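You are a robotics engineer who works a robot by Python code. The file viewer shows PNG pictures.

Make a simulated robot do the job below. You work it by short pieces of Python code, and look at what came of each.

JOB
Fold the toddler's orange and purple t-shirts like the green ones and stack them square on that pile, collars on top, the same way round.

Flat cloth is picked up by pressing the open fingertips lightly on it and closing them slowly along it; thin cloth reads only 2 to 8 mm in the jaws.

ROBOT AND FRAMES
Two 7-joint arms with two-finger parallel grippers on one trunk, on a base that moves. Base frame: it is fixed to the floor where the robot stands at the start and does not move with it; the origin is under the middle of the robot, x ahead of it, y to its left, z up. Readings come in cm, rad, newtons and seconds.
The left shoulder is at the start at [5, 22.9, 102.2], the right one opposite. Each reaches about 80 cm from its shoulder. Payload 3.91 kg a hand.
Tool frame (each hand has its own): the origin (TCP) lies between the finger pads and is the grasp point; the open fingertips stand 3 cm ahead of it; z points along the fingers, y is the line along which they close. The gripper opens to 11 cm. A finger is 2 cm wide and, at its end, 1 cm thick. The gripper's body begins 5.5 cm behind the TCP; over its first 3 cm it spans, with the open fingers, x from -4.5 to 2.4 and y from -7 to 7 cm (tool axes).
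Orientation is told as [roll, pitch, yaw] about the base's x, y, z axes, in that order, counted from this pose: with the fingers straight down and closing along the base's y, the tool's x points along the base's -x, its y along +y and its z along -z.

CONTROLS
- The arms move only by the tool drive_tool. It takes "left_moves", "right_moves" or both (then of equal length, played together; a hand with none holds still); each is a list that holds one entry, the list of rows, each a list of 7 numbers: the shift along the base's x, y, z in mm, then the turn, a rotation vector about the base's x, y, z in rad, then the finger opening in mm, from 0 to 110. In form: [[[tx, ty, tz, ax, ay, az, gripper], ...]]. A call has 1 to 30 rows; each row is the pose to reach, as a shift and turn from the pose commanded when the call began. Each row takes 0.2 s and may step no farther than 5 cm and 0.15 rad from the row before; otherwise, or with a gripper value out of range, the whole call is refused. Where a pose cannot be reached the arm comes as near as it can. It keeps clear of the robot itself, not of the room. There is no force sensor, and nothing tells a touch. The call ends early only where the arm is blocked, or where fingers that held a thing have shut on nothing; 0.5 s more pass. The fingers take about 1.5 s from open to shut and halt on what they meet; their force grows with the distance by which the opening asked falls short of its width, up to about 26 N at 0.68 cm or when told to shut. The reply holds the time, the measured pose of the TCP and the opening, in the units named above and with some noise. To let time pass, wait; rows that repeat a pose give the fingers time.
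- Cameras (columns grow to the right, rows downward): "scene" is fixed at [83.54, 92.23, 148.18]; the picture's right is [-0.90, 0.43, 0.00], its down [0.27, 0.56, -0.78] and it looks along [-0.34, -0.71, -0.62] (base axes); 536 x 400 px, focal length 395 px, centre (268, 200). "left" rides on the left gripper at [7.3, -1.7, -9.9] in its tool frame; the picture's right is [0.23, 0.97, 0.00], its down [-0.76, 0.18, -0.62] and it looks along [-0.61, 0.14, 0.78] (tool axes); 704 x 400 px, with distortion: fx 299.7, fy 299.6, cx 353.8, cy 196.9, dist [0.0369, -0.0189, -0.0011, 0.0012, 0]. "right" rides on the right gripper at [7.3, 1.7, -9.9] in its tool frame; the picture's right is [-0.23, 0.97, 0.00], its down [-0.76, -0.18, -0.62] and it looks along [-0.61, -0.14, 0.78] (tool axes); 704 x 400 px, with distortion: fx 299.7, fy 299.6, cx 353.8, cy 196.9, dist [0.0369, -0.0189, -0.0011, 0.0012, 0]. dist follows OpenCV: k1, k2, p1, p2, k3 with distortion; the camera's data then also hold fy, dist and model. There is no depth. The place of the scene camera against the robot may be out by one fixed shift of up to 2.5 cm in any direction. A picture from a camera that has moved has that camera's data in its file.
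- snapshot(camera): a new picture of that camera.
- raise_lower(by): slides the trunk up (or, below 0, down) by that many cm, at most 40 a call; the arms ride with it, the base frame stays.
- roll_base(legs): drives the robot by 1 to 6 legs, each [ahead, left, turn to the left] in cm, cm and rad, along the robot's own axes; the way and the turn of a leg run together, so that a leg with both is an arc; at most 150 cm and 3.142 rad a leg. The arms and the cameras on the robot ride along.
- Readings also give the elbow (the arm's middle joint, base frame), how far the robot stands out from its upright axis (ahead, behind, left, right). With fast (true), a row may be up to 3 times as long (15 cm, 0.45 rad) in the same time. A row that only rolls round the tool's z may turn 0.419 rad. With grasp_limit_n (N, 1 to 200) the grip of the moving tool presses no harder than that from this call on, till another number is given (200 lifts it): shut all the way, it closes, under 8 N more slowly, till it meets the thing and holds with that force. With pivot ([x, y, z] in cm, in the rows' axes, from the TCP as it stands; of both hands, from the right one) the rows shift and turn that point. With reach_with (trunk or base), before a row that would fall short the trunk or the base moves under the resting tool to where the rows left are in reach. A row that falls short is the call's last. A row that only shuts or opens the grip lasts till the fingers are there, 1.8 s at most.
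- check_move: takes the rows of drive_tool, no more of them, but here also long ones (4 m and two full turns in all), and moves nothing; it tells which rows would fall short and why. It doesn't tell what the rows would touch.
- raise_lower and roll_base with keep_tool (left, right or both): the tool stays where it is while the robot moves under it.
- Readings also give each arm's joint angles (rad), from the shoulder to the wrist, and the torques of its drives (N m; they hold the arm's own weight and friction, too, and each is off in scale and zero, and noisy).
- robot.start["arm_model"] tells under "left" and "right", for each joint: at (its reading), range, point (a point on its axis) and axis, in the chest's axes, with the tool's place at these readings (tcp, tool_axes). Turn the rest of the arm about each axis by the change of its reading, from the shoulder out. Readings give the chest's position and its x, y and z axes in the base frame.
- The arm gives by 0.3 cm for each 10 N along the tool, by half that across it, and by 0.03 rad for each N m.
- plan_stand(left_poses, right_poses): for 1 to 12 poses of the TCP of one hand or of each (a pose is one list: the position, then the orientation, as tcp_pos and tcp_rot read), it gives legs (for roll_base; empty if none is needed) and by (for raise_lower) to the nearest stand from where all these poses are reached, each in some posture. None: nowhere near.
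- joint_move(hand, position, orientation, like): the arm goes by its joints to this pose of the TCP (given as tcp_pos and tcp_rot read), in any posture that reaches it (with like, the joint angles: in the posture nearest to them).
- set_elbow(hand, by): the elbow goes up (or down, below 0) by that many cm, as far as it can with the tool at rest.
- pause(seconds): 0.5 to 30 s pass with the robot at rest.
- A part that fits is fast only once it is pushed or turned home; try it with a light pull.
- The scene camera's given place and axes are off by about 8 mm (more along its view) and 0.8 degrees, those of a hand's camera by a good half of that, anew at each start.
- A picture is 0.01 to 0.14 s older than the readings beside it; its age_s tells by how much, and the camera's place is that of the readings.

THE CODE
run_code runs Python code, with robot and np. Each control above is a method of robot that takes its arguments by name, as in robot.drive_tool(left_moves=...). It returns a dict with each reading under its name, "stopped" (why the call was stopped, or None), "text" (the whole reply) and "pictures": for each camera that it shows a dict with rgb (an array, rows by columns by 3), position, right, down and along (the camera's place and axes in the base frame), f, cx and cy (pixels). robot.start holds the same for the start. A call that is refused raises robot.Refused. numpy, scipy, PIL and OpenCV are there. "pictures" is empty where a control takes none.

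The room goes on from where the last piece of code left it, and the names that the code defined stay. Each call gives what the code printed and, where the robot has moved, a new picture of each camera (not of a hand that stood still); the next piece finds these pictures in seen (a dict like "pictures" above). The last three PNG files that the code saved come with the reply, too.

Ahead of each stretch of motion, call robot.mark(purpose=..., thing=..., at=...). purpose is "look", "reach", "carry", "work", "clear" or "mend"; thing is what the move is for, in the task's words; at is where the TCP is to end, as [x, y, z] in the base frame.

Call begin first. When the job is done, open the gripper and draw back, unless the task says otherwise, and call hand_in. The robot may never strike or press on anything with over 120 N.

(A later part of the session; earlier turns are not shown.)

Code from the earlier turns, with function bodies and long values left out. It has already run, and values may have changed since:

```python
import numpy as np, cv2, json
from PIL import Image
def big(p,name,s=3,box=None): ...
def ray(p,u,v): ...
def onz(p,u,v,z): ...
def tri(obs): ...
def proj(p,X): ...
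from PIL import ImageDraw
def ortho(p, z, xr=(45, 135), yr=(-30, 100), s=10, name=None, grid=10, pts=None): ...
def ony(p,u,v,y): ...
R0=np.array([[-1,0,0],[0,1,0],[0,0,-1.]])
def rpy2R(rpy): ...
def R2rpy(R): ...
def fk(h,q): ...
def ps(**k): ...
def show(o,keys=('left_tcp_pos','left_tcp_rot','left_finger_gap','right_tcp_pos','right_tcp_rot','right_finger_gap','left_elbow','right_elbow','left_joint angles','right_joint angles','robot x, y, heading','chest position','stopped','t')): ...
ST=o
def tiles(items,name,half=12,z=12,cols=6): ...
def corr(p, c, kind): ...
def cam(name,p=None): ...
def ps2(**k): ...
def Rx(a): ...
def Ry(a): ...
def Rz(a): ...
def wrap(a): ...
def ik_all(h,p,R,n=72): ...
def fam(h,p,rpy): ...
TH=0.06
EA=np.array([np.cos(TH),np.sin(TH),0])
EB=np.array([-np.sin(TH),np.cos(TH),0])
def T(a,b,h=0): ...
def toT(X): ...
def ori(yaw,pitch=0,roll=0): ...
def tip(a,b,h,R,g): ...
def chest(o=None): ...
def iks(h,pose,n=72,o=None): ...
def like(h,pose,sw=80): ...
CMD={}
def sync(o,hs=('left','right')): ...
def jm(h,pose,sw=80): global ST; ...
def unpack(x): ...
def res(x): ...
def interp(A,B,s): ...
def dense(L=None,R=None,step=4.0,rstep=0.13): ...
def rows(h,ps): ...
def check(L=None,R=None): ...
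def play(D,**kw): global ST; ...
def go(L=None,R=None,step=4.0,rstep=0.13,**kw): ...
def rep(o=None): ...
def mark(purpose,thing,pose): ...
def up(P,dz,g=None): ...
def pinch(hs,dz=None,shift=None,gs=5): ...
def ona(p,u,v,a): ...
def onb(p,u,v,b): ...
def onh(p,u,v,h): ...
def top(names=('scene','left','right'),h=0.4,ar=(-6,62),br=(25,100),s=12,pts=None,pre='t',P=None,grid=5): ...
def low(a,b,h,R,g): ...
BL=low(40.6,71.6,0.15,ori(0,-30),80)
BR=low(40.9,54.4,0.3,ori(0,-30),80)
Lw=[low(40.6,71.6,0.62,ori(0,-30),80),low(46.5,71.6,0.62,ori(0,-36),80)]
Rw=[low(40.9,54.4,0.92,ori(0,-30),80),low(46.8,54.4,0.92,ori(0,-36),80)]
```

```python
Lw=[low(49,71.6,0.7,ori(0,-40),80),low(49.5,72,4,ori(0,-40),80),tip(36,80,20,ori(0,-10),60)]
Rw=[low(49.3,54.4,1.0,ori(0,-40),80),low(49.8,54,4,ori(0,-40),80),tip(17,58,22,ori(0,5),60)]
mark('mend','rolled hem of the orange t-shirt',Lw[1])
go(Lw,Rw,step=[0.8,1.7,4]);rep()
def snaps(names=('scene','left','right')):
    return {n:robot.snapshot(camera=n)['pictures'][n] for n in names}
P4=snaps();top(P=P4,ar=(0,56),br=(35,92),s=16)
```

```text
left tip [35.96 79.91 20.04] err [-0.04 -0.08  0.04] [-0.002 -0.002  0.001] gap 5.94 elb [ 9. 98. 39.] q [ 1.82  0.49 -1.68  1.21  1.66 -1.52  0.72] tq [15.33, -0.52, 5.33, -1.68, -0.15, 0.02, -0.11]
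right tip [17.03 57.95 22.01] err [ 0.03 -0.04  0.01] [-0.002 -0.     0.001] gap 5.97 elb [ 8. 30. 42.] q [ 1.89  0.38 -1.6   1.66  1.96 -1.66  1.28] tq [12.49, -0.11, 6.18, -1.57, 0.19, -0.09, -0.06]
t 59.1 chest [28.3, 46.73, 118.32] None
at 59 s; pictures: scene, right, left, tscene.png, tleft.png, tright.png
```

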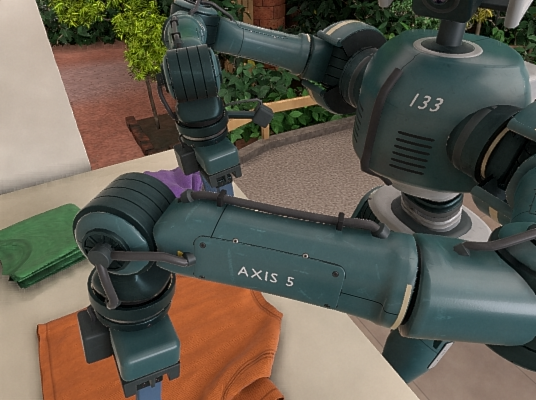

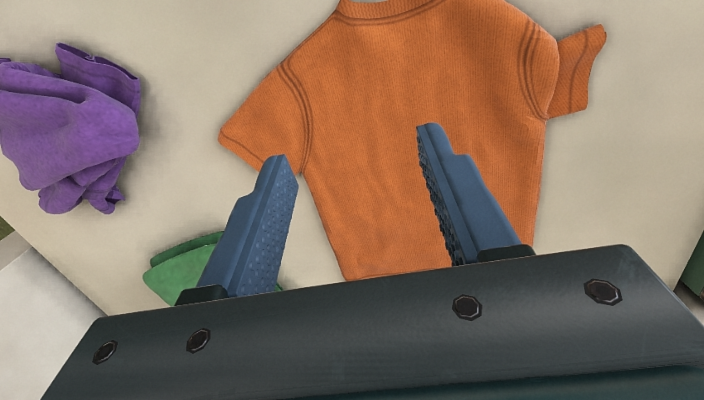

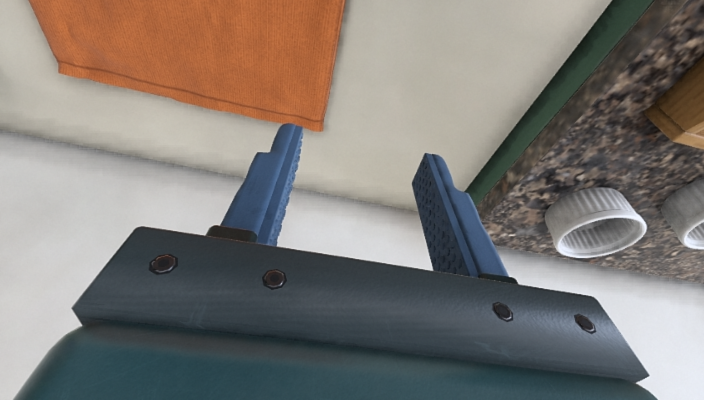

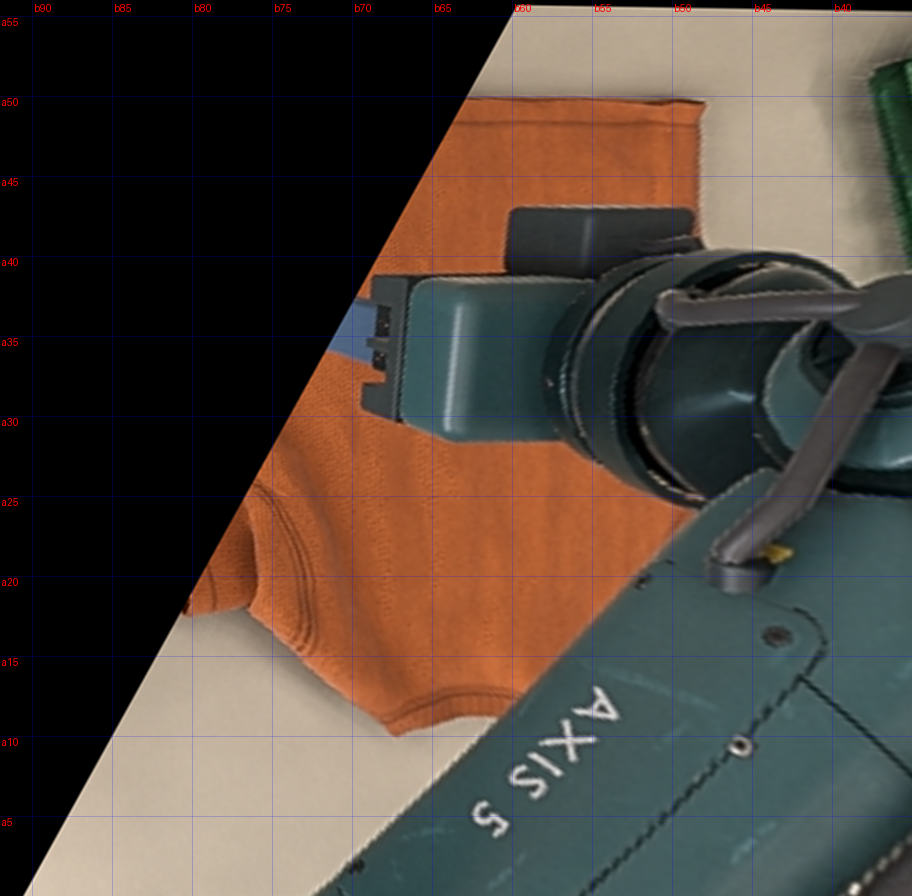

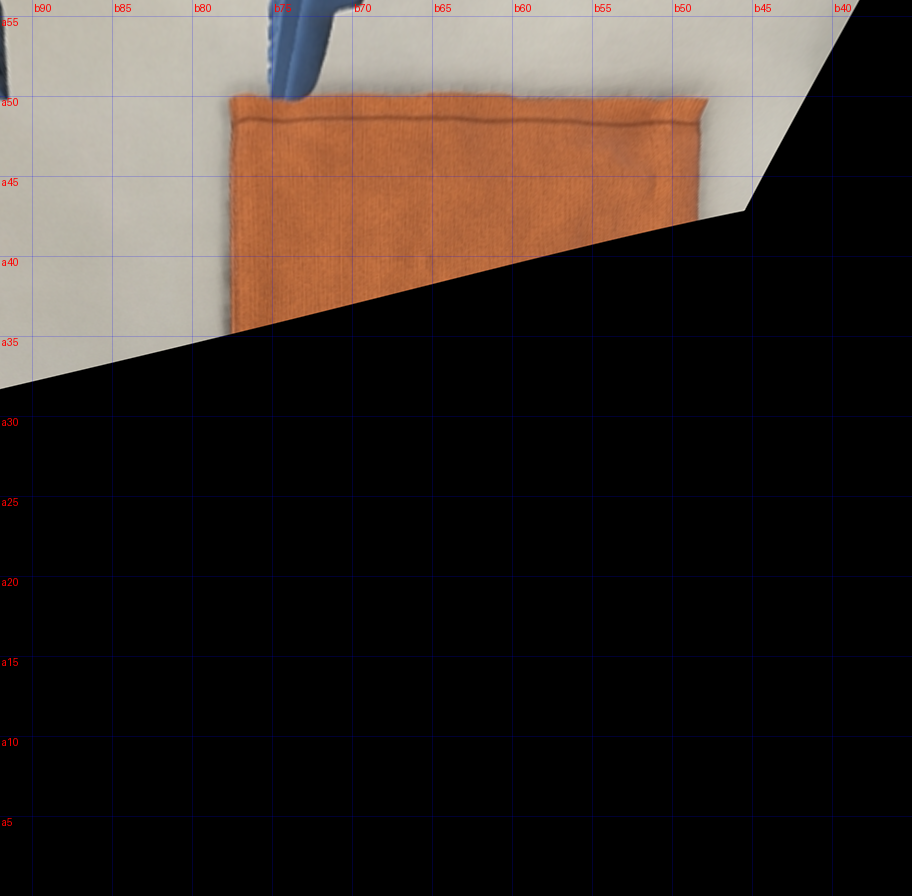

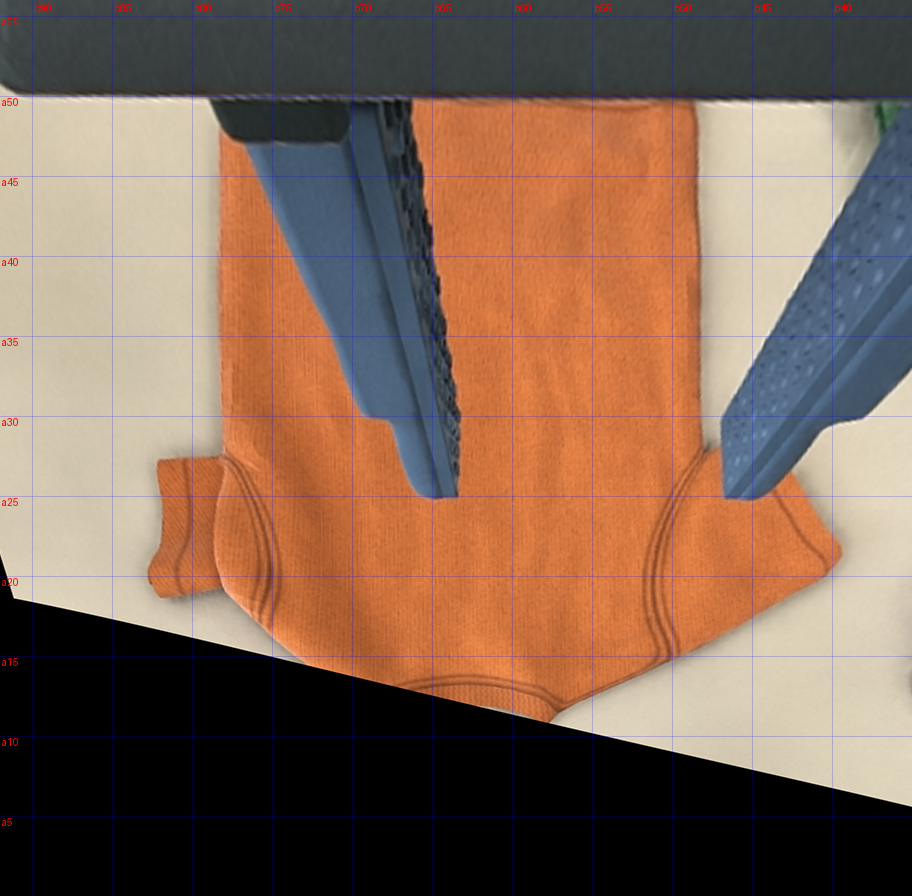

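```python
def oz(az,pitch=0,roll=0,yaw=0):
    "degrees: yaw about the tool, roll (pos = fingers point left), pitch (neg = fingers point ahead), then azimuth"
    return Rz(TH+np.radians(az))@Rx(np.radians(roll))@Ry(np.radians(pitch))@Rz(np.radians(yaw))@R0
FL=low(49.0,76.7,0.05,oz(0,-40,-3),36);NR=low(19.65,80.6,0.2,oz(25,-42,-3),36)
foldL=[low(49,74.8,3.0,oz(-2,-41,0),0),low(49,71.3,4.6,oz(-4,-42,4),0),low(49,69,3.2,oz(-6,-42,8),0),low(49,67.3,0.9,oz(-6,-42,10),0)]
foldR=[low(20.5,78,7.5,oz(28,-42,0),0),low(21,71,12.5,oz(32,-40,8),0),low(21.3,63.5,8,oz(35,-38,14),0),low(21.5,57.8,1.0,oz(35,-36,16),0)]
o=check([up(FL,5),FL]+foldL,[up(NR,5),NR]+foldR)
```

```text
every row is in reach
at 59 s; pictures: scene
```

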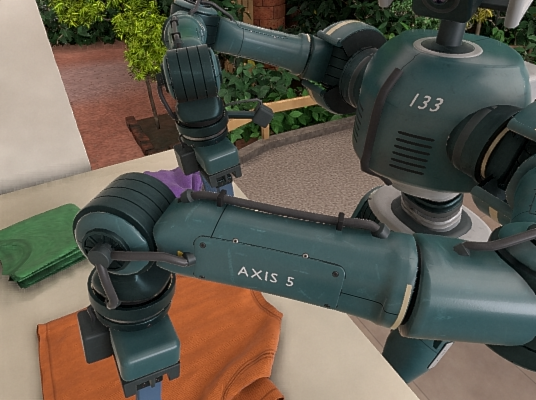

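```python
mark('reach','left sleeve and hem corner of the orange t-shirt',NR)
go([up(FL,6),up(FL,2.5)],[up(NR,8),up(NR,2.5)],step=[4,2]);rep()
def aim(hs,poses,P=None,s=2):
    P=P or snaps(hs)
    for h,ps_ in zip(hs,poses):
        p=cam(h,P[h]);I=Image.fromarray(p['rgb']).resize((704*s,400*s),Image.BICUBIC);d=ImageDraw.Draw(I)
        X,R,g=ps_
        for sy in(-1,1):
            q=[proj(p,X+R@[x,sy*(g/20+t),3]) for x,t in((-.93,0),(.93,0),(.93,.8),(-.93,.8),(-.93,0))]
            d.line([((u+.5)*s,(v+.5)*s) for u,v in q],fill=(0,255,0))
        I.save('aim_'+h+'.png')
    return P
aim(('left','right'),(FL,NR));
```

```text
left tip [49.   76.7   3.23] err [-0.    0.02 -0.04] [-0.001 -0.001 -0.004] gap 3.59 elb [11. 94. 28.] q [ 1.46  0.33 -1.81  0.96  1.09 -0.75  0.97] tq [17.1, 0.92, 5.05, -0.86, -0.26, 0.35, -0.11]
right tip [19.67 80.61  3.38] err [ 0.03  0.01 -0.05] [-0.003  0.001  0.005] gap 3.56 elb [10. 48. 33.] q [ 1.62 -0.23 -2.01  1.6   0.79 -1.15  1.7 ] tq [11.48, -0.42, 5.98, -0.56, -0.51, -0.17, -0.04]
t 61.9 chest [28.29, 46.74, 118.24] None
at 62 s; pictures: scene, right, left, aim_left.png, aim_right.png
```

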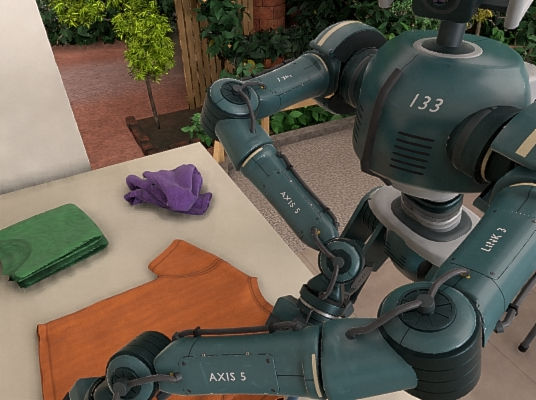

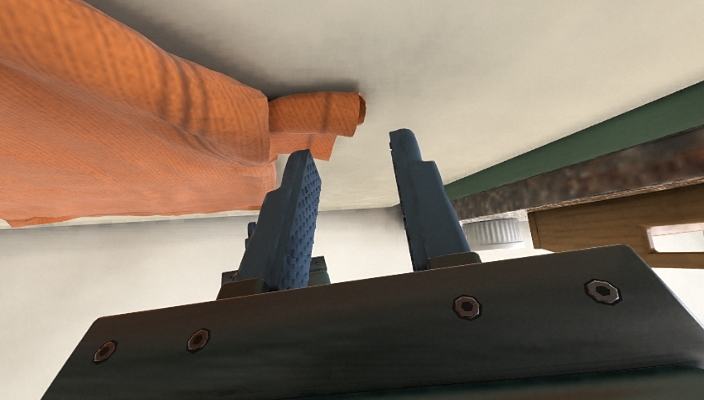

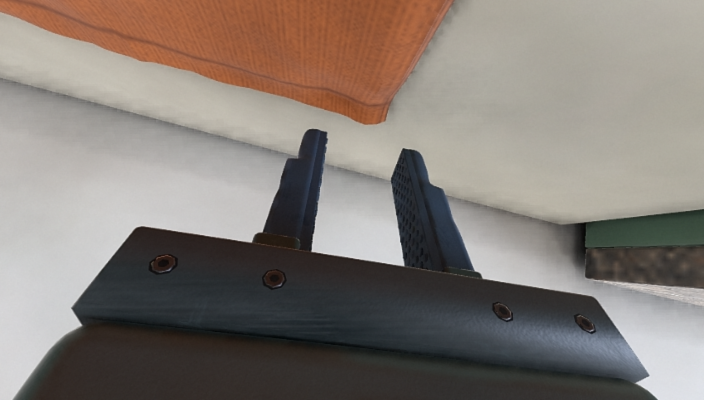

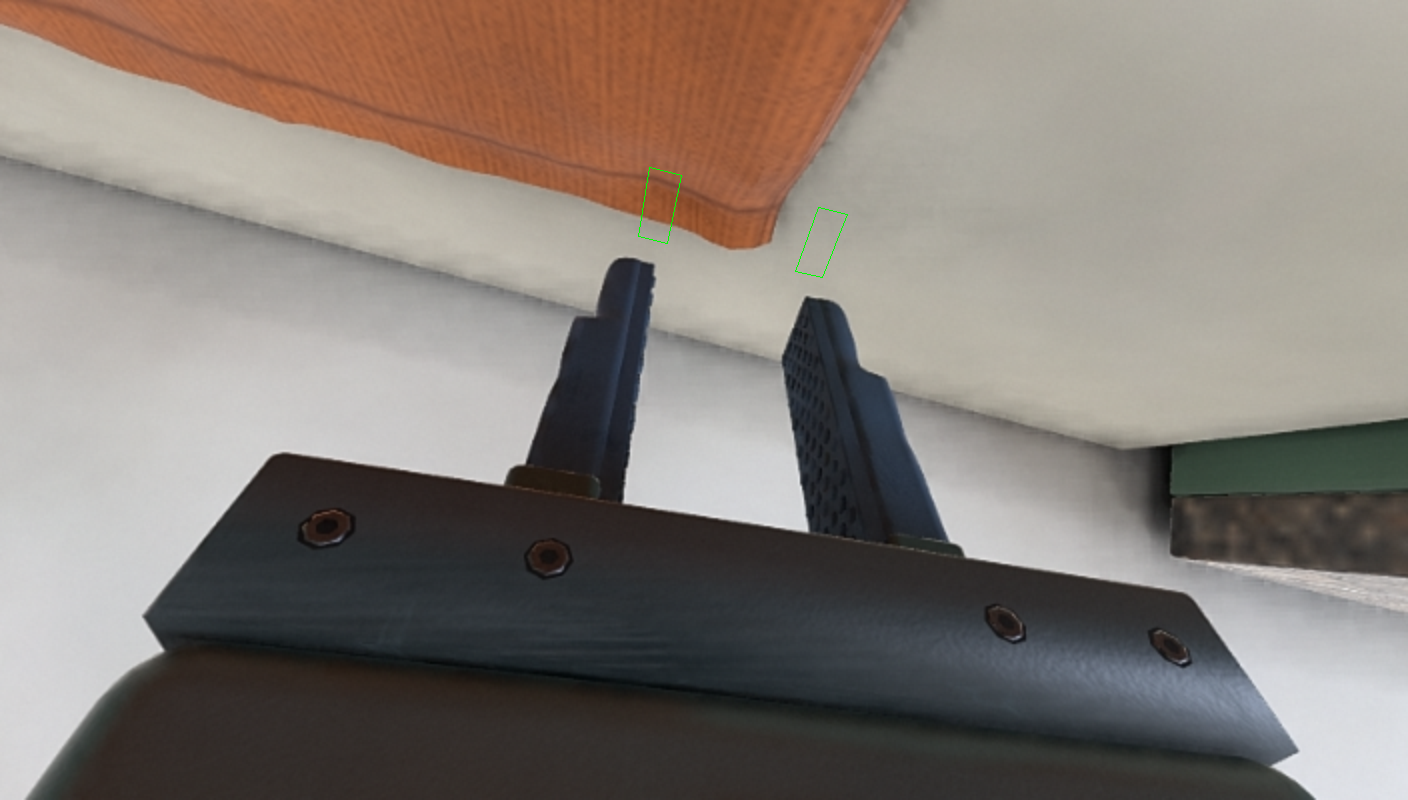

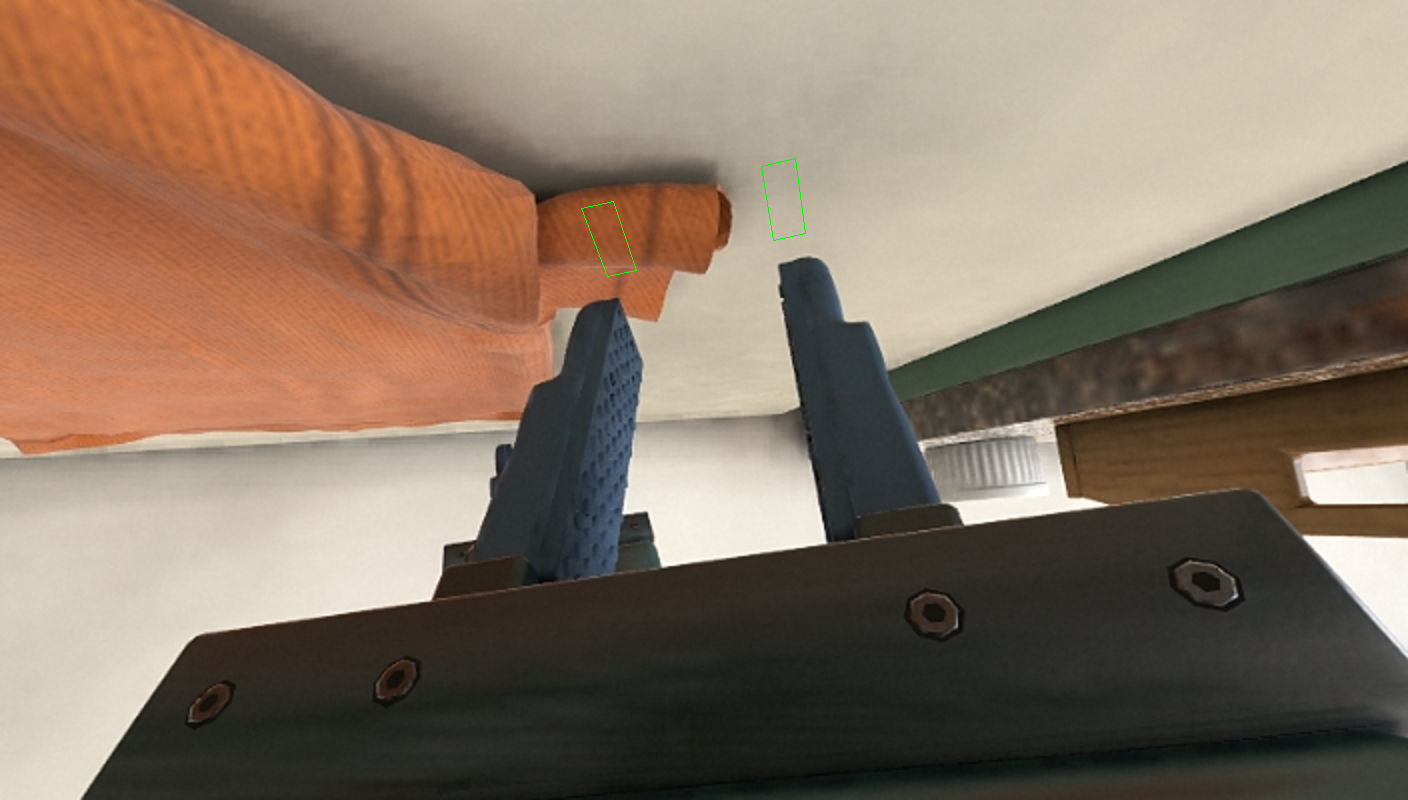

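```python
FL=low(48.6,76.6,0.05,oz(0,-40,-3),36);NR=low(20.5,80.7,0.2,oz(25,-42,-3),36)
go([up(FL,0.8),FL],[up(NR,0.8),NR],step=[1,0.4]);rep()
pinch(['left','right'],shift={'left':-1.3*EB},gs=6);rep()
```

```text
left tip [48.58 76.54  0.84] err [-0.02 -0.05  0.07] [-0.001 -0.001 -0.004] gap 3.59 elb [11. 93. 27.] q [ 1.43  0.31 -1.84  0.94  1.07 -0.7   1.01] tq [16.09, 0.19, 4.7, -1.28, -0.22, 0.43, -0.12]
right tip [20.52 80.72  1.07] err [0.02 0.02 0.13] [-0.004 -0.004  0.004] gap 3.56 elb [10. 48. 30.] q [ 1.52 -0.22 -2.01  1.54  0.72 -1.14  1.66] tq [9.86, -0.52, 4.39, 0.01, -0.31, -0.01, 0.05]
t 63.1 chest [28.21, 46.72, 118.33] None
left tip [48.54 75.38  0.88] err [-0.07  0.07  0.12] [0.002 0.001 0.003] gap 0.27 elb [11. 92. 27.] q [ 1.42  0.28 -1.84  0.93  1.06 -0.72  1.03] tq [15.19, -0.23, 4.15, -0.46, -0.11, 0.38, -0.07]
right tip [20.56 80.72  1.13] err [0.04 0.02 0.18] [ 0.003 -0.01  -0.001] gap 0.35 elb [10. 48. 30.] q [ 1.52 -0.22 -2.01  1.54  0.7  -1.15  1.67] tq [9.57, -1.02, 4.29, 0.73, 0.09, 0.2, 0.05]
t 64.5 chest [28.2, 46.73, 118.32] None
at 65 s; pictures: scene, right, left
```

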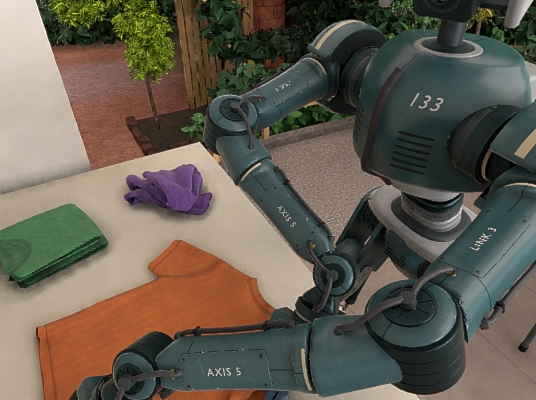

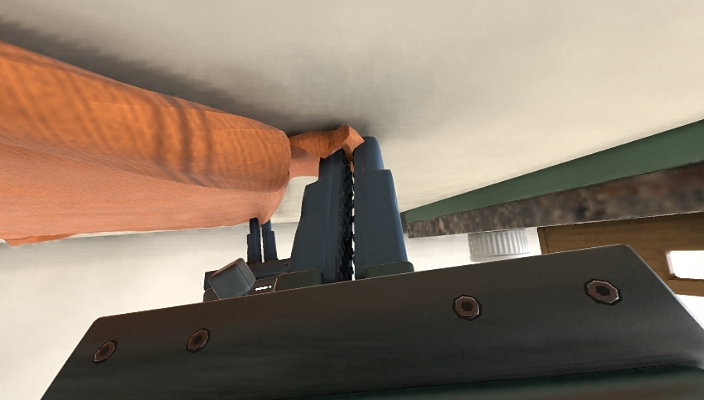

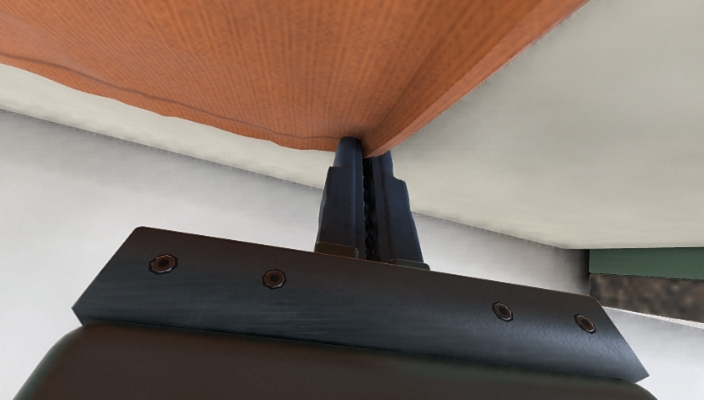

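```python
foldL=[low(48.6,74.3,2.6,oz(-2,-40,0),0),low(48.6,71.3,4.2,oz(-4,-41,4),0)]
foldR=[low(20.8,78.5,7.5,oz(28,-42,0),0),low(21,71.5,12.5,oz(32,-40,8),0)]
mark('work','fold the left side of the orange t-shirt',low(21.5,57.8,1.0,oz(35,-36,16),0))
go(foldL,foldR,step=1.8);rep()
```

```text
left tip [48.59 71.32  4.83] err [-0.02  0.02 -0.02] [-0.001 -0.004 -0.001] gap 0.27 elb [12. 89. 30.] q [ 1.5   0.19 -1.86  0.94  1.03 -0.83  1.  ] tq [17.13, 0.48, 4.81, -1.52, -0.42, 0.34, -0.07]
right tip [20.99 71.49 13.17] err [-0.01 -0.01  0.02] [ 0.003  0.    -0.004] gap 0.32 elb [10. 33. 37.] q [ 1.74  0.28 -1.82  1.97  0.96 -0.96  1.44] tq [12.52, 0.78, 6.15, -0.16, -0.44, 0.18, -0.03]
t 67.0 chest [28.25, 46.76, 118.33] None
at 67 s; pictures: scene, right, left
```

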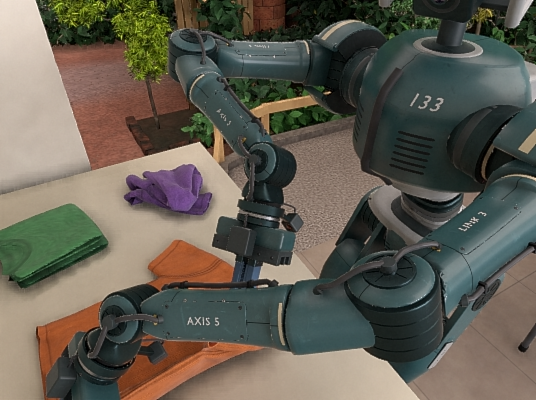

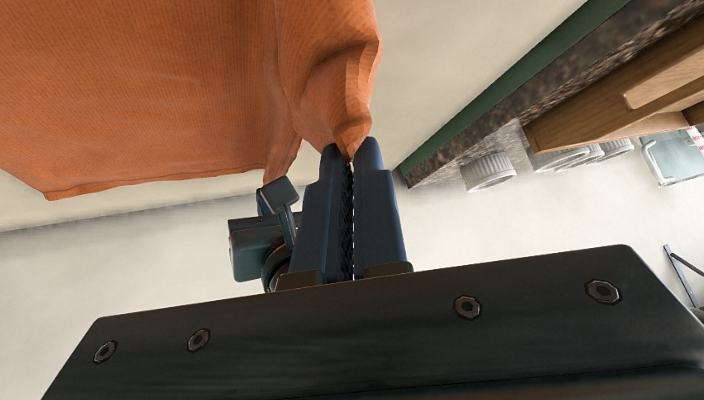

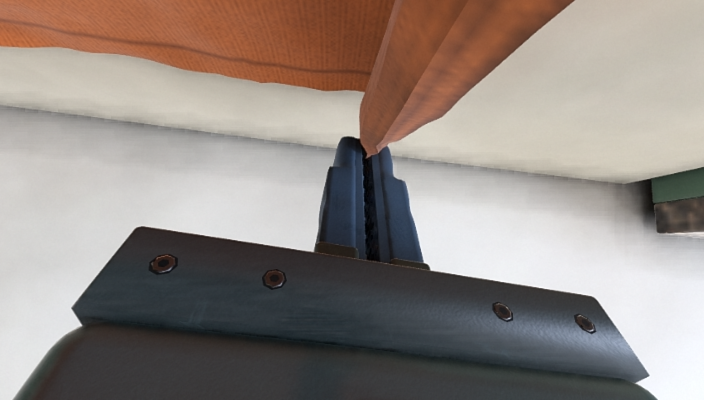

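```python
foldL=[low(48.6,68.8,3.2,oz(-6,-42,8),0),low(48.6,66.7,1.1,oz(-6,-42,10),0)]
foldR=[low(21.2,63.5,8,oz(35,-38,14),0),low(21.3,57.6,1.4,oz(35,-36,16),0)]
go(foldL,foldR,step=1.8);rep()
```

```text
left tip [48.61 66.63  1.78] err [ 0.02 -0.07  0.  ] [-0.     0.002  0.   ] gap 0.27 elb [12. 83. 27.] q [ 1.43 -0.01 -1.91  0.73  0.99 -0.84  0.98] tq [16.66, -0.13, 3.81, -1.65, -0.56, 0.25, -0.05]
right tip [21.3  57.56  2.04] err [-0.01 -0.03  0.  ] [ 0.    -0.004 -0.003] gap 0.32 elb [ 5. 20. 32.] q [ 1.59  0.73 -2.05  2.01  0.94 -0.54  1.1 ] tq [11.52, -0.06, 5.31, 1.25, -0.08, 0.23, 0.02]
t 70.2 chest [28.24, 46.73, 118.2] None
at 70 s; pictures: scene, right, left
```

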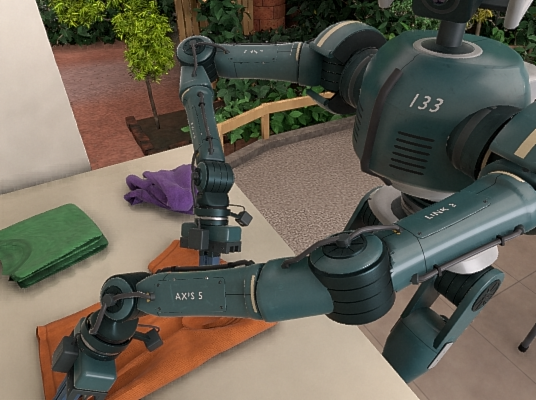

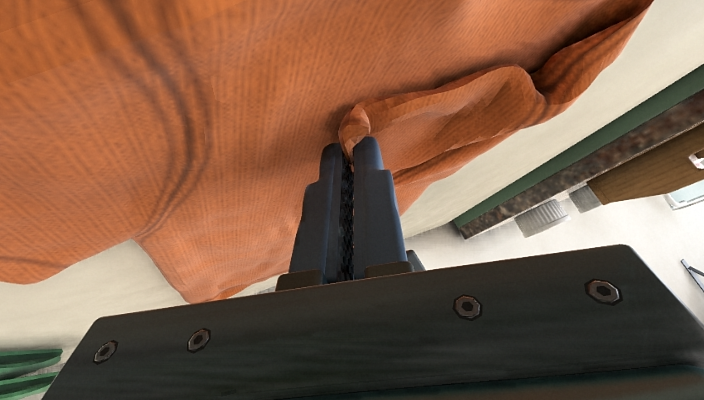

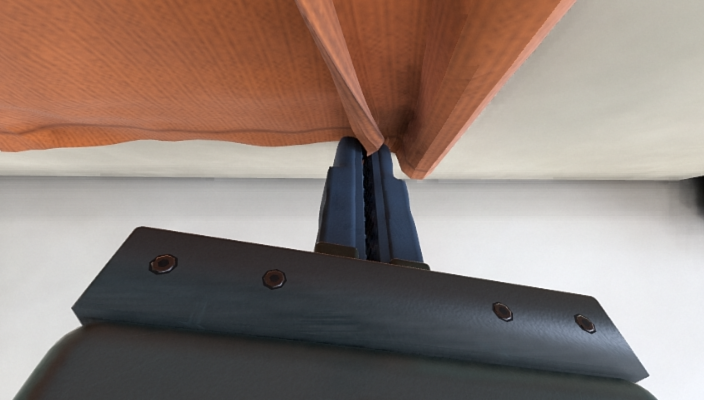

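```python
L=cam('left');Rr=cam('right')
print('fold at hem',ona(L,421,177,49.7),' fold nearer',onh(L,573,3,1.5),onh(L,573,3,2.5))
print('R: fold',onh(Rr,652,5,1),onh(Rr,600,75,1),onh(Rr,540,122,1),onh(Rr,480,155,1),onh(Rr,400,205,1))
top(('scene',),ar=(0,56),br=(35,92),s=16)
```

```text
fold at hem [49.7 70.   2.6]  fold nearer [38.9 70.   1.5] [37.7 68.9  2.5]
R: fold [13.1 72.6  1. ] [17.8 77.5  1. ] [23.  77.9  1. ] [27.  74.4  1. ] [35.5 70.3  1. ]
at 70 s; pictures: tscene.png
```

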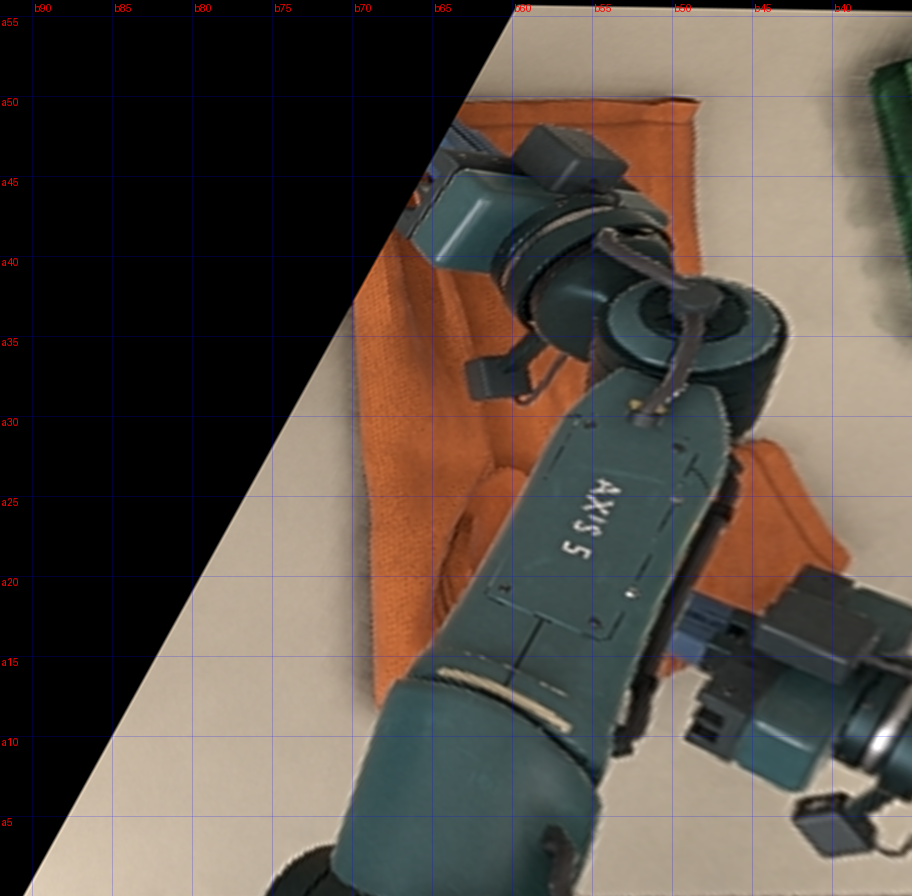

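```python
def G(P,g): return (P[0],P[1],g)
Lw=[G(CMD['left'],18),G(CMD['left'],18),low(48.6,64.7,1.3,oz(-6,-42,10),18),low(47,65,8,oz(-6,-40,5),30),tip(17,71,22,oz(-5,0),50)]
Rw=[G(CMD['right'],20),G(CMD['right'],20),low(21.3,57,2.2,oz(35,-36,16),24),low(21,55,9,oz(30,-32,12),30),tip(30,47,22,oz(0,-3),50)]
mark('clear','left side of the orange t-shirt',Lw[-1])
go(Lw,Rw,step=[1,1,0.7,2.5,4]);rep()
P5=snaps();top(P=P5,h=1,ar=(0,56),br=(35,85),s=16)
```

```text
left tip [16.96 70.99 22.04] err [-0.05 -0.03  0.04] [ 0.005 -0.003  0.004] gap 5.05 elb [ 7. 99. 41.] q [ 1.88  0.53 -1.57  1.82  1.87 -1.66  1.23] tq [11.85, -0.15, 5.59, -2.24, 0.05, -0.11, -0.12]
right tip [29.97 47.01 21.99] err [-0.03  0.01 -0.01] [-0.     0.001  0.001] gap 5.02 elb [ 6. 27. 45.] q [ 2.04  0.46 -1.96  1.34  1.98 -1.48  0.78] tq [14.33, -0.15, 5.17, -1.95, -0.16, 0.11, 0.06]
t 74.2 chest [28.25, 46.7, 118.31] None
at 74 s; pictures: scene, right, left, tscene.png, tleft.png, tright.png
```

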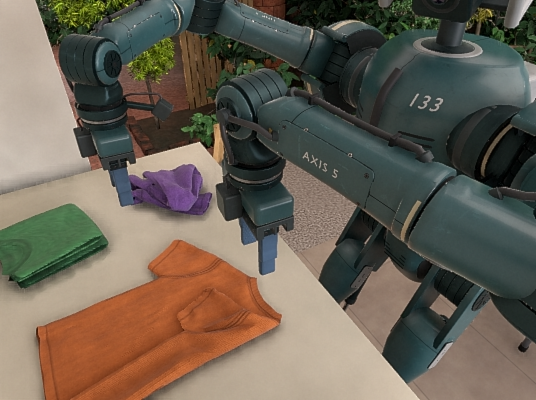

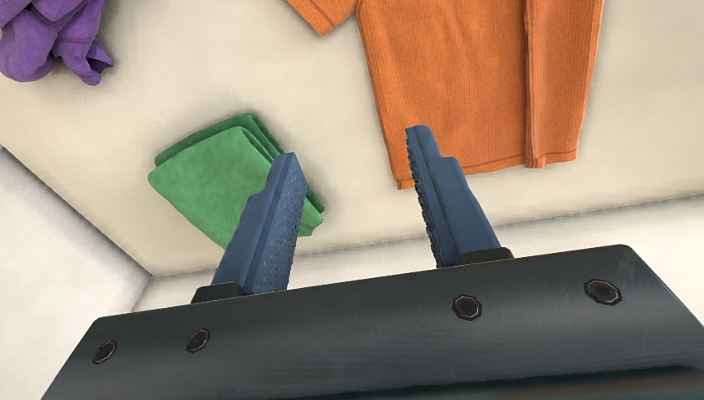

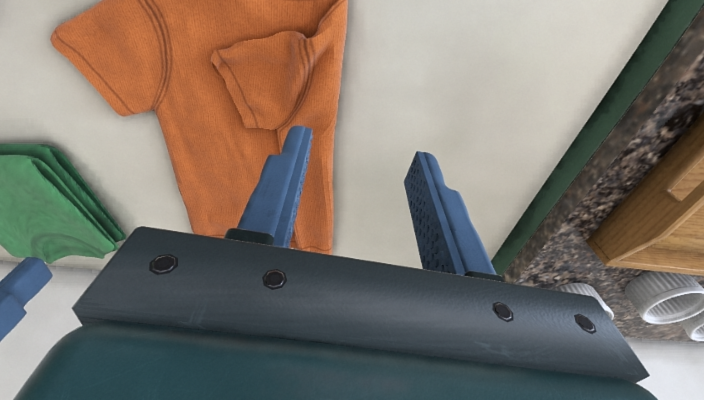

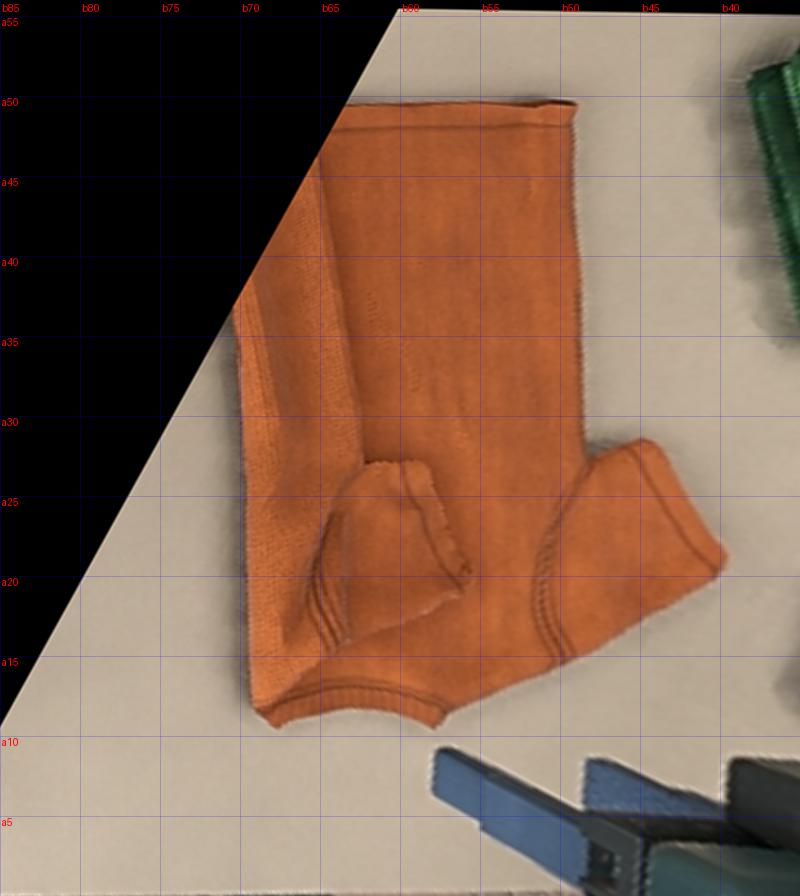

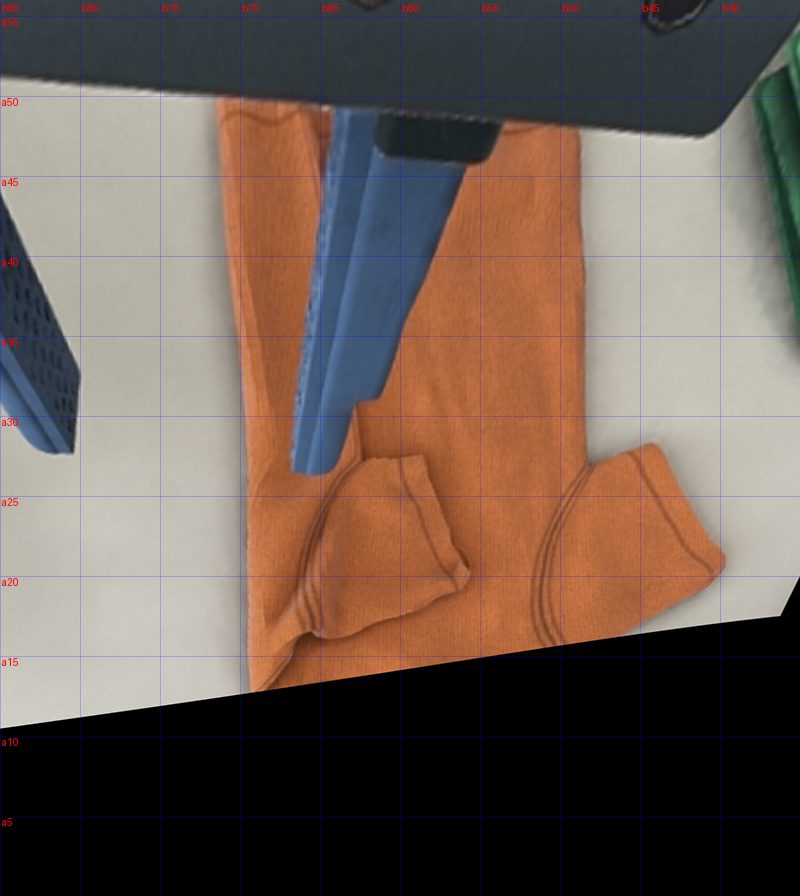

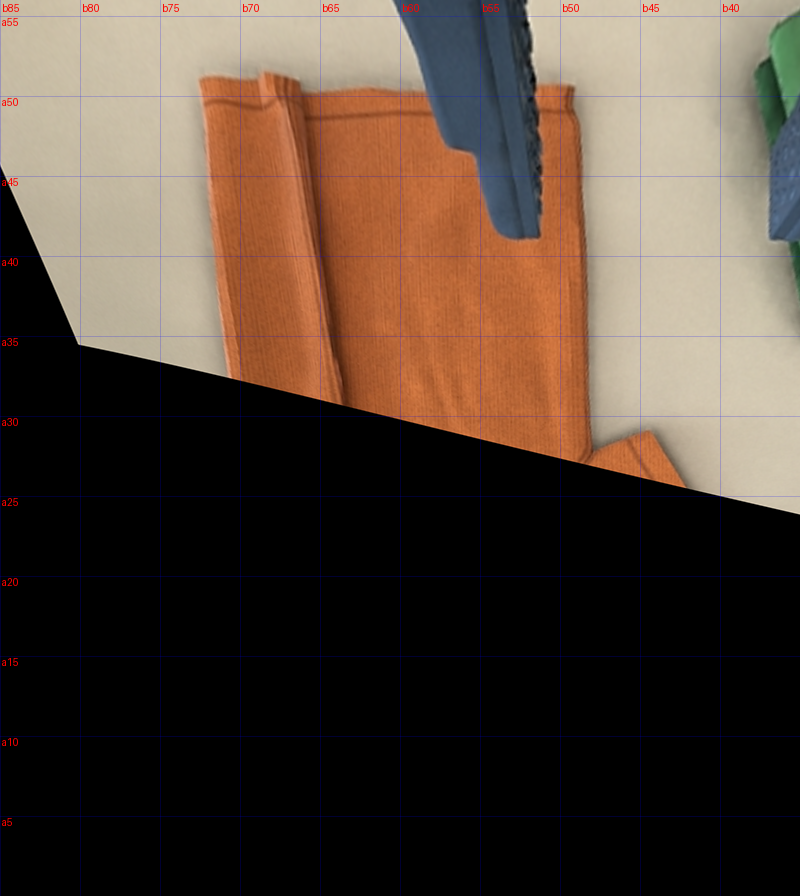

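```python
FR=low(48.8,50.1,0.33,oz(0,-40,3),36);NL=low(22.0,40.9,0.0,oz(-22,-42,3),36)
foldR=[low(48.8,52.3,2.6,oz(2,-40,0),0),low(48.8,54.9,3.9,oz(4,-41,-4),0),low(48.8,57.2,3.1,oz(6,-42,-8),0),low(48.8,59.1,1.4,oz(6,-42,-10),0)]
foldL=[low(22,46.5,6.5,oz(-18,-42,0),0),low(21.8,53.6,11,oz(-12,-40,-6),0),low(21.6,60,7.5,oz(-5,-38,-12),0),low(21.5,64.7,2.4,oz(0,-36,-16),0)]
o=check([up(NL,8),NL]+foldL,[up(FR,6),FR]+foldR)
if 'every row' in o['text']:
    mark('reach','right sleeve and hem corner of the orange t-shirt',NL)
    go([up(NL,9),up(NL,2.5)],[up(FR,6),up(FR,2.5)],step=[4,2]);rep();aim(('left','right'),(NL,FR))
```

```text
every row is in reach
left tip [22.02 40.87  3.2 ] err [ 0.02 -0.02 -0.03] [-0.001  0.001 -0.001] gap 3.75 elb [10. 74. 30.] q [ 1.53 -0.33 -1.95  1.36  0.82 -1.17  1.6 ] tq [11.62, -0.34, 5.47, -0.91, -0.55, -0.02, -0.04]
right tip [48.8  50.13  3.61] err [0.01 0.03 0.07] [-0.003  0.004  0.004] gap 3.73 elb [11. 35. 32.] q [ 1.61  0.21 -2.16  0.93  1.36 -0.61  1.04] tq [16.42, -0.6, 4.15, -2.44, -0.34, 0.36, -0.03]
t 77.2 chest [28.26, 46.72, 118.17] None
at 77 s; pictures: scene, right, left, aim_left.png, aim_right.png
```

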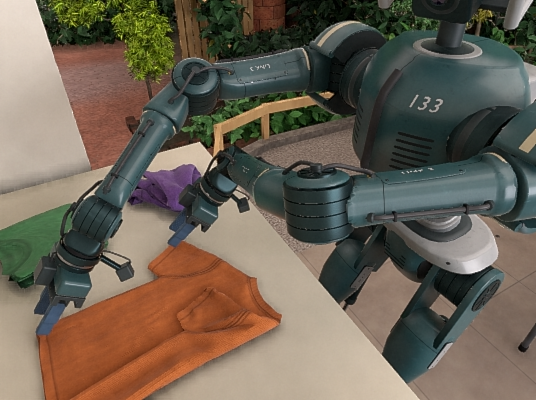

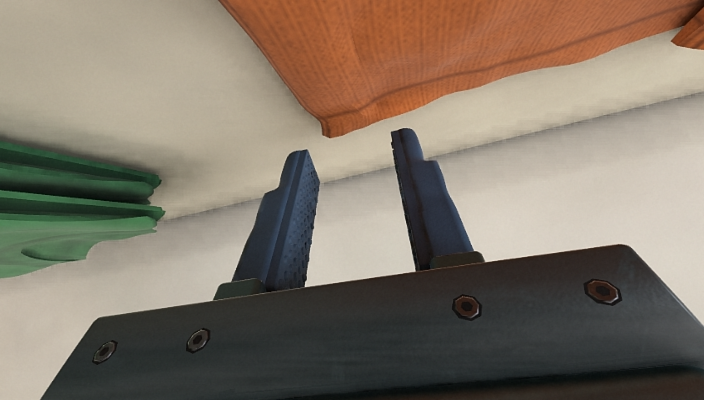

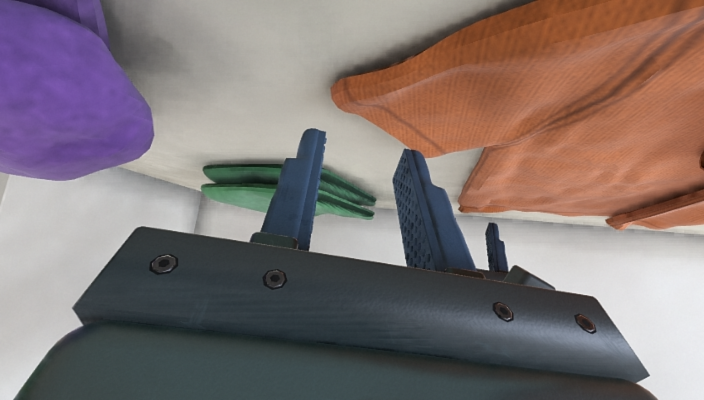

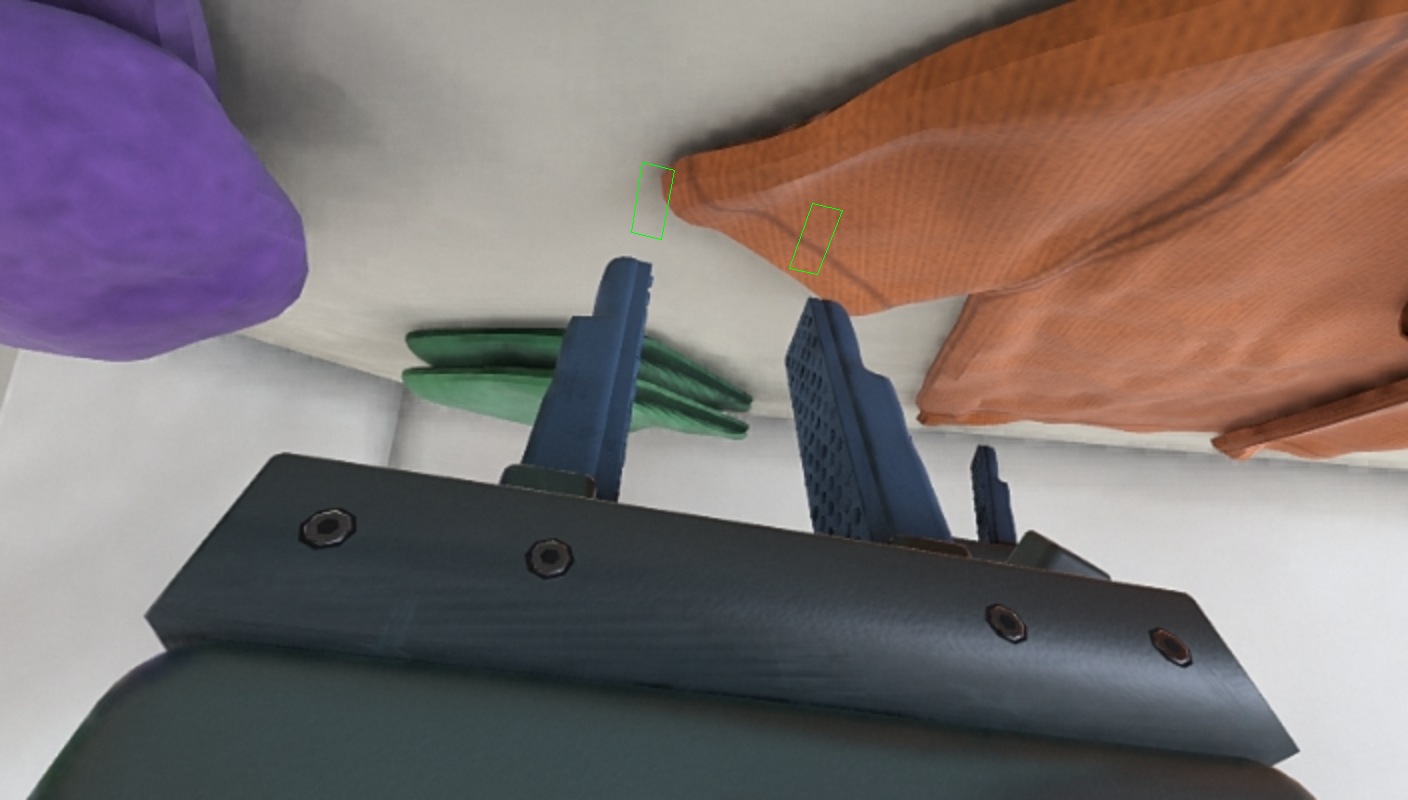

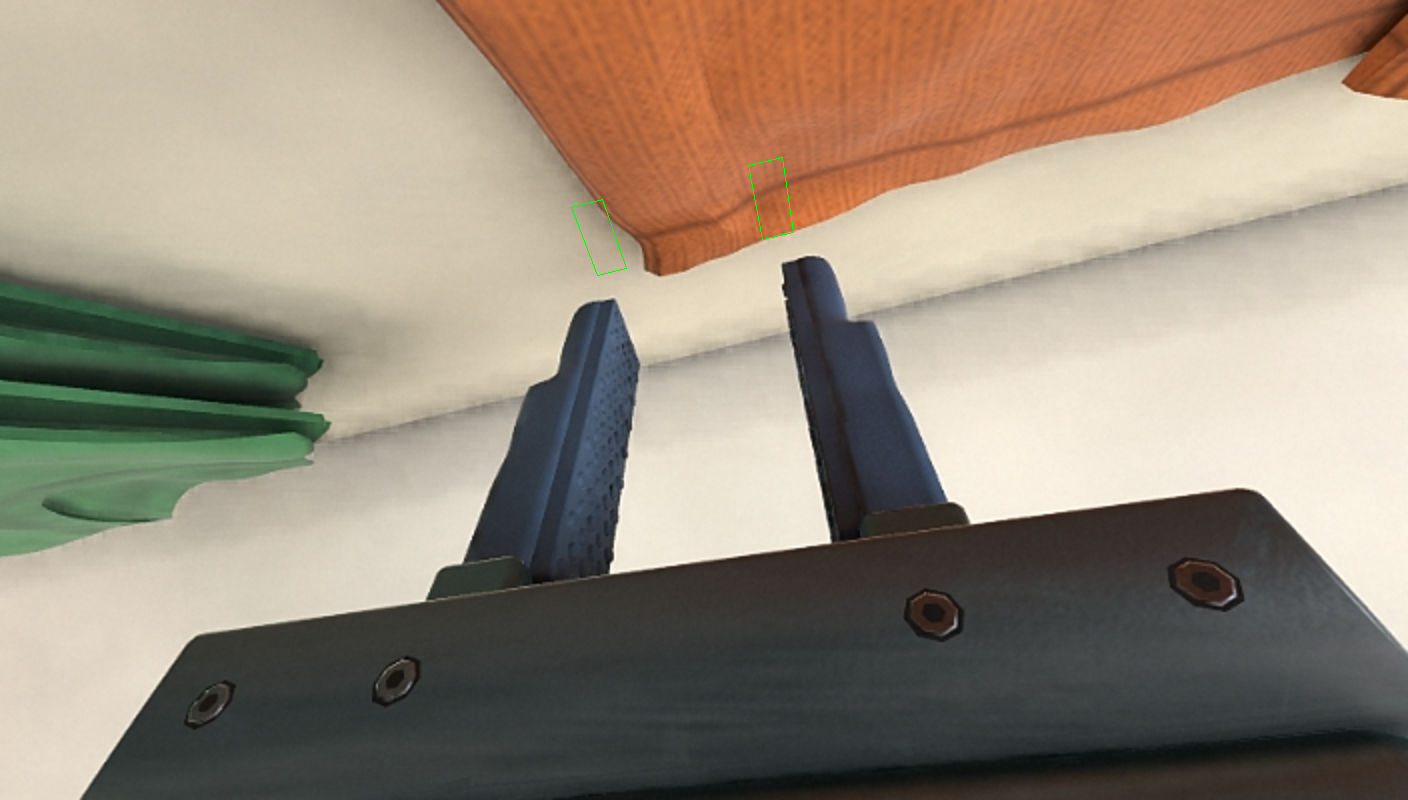

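```python
FR=low(48.8,49.6,0.33,oz(0,-40,3),36);NL=low(21.9,40.4,0.0,oz(-22,-42,3),36)
go([up(NL,0.8),NL],[up(FR,0.8),FR],step=[1,0.4]);rep()
pinch(['left','right'],shift={'right':1.3*EB,'left':1.0*EB+0.4*EA},gs=6);rep()
if min(ST['left_finger_gap'],ST['right_finger_gap'])>0.12:
    mark('work','fold the right side of the orange t-shirt',foldL[-1])
    go(foldL,foldR,step=1.8);rep()
```

```text
left tip [21.95 40.42  0.73] err [ 0.05  0.03 -0.  ] [-0.001  0.001 -0.002] gap 3.75 elb [ 9. 73. 27.] q [ 1.43 -0.34 -1.94  1.3   0.73 -1.17  1.58] tq [11.2, -1.34, 5.15, -0.25, -0.45, -0.07, -0.04]
right tip [48.79 49.6   1.13] err [-0.01 -0.01  0.09] [0.004 0.001 0.003] gap 3.73 elb [11. 34. 30.] q [ 1.53  0.22 -2.1   0.9   1.27 -0.6   1.05] tq [16.19, -0.07, 3.59, -1.39, -0.31, 0.24, 0.01]
t 78.5 chest [28.23, 46.74, 118.23] None
left tip [22.26 41.33  0.8 ] err [-0.03 -0.07  0.07] [ 0.002  0.002 -0.003] gap 0.32 elb [ 9. 74. 28.] q [ 1.43 -0.31 -1.94  1.33  0.73 -1.17  1.57] tq [10.92, -0.45, 4.77, -0.56, -0.24, -0.19, -0.07]
right tip [48.83 50.86  1.19] err [ 0.02 -0.05  0.14] [ 0.001 -0.005  0.003] gap 0.27 elb [11. 35. 30.] q [ 1.53  0.19 -2.09  0.88  1.26 -0.61  1.07] tq [14.12, -1.43, 3.46, -1.28, -0.1, 0.25, 0.01]
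t 79.9 chest [28.19, 46.72, 118.22] None
left tip [21.53 64.76  2.96] err [ 0.03  0.07 -0.07] [-0.004  0.003  0.   ] gap 0.3 elb [ 9. 99. 28.] q [ 1.44  0.51 -1.86  2.08  0.59 -1.19  1.96] tq [11.81, -0.19, 5.91, 0.66, -0.47, 0.02, -0.07]
right tip [48.84 59.11  2.13] err [ 0.04 -0.    0.04] [ 0.006 -0.001 -0.001] gap 0.27 elb [11. 44. 29.] q [ 1.49 -0.08 -2.11  0.67  1.19 -0.76  0.98] tq [16.62, 0.06, 2.8, -1.99, -0.59, 0.27, 0.03]
t 84.3 chest [28.25, 46.74, 118.23] None
at 84 s; pictures: scene, right, left
```

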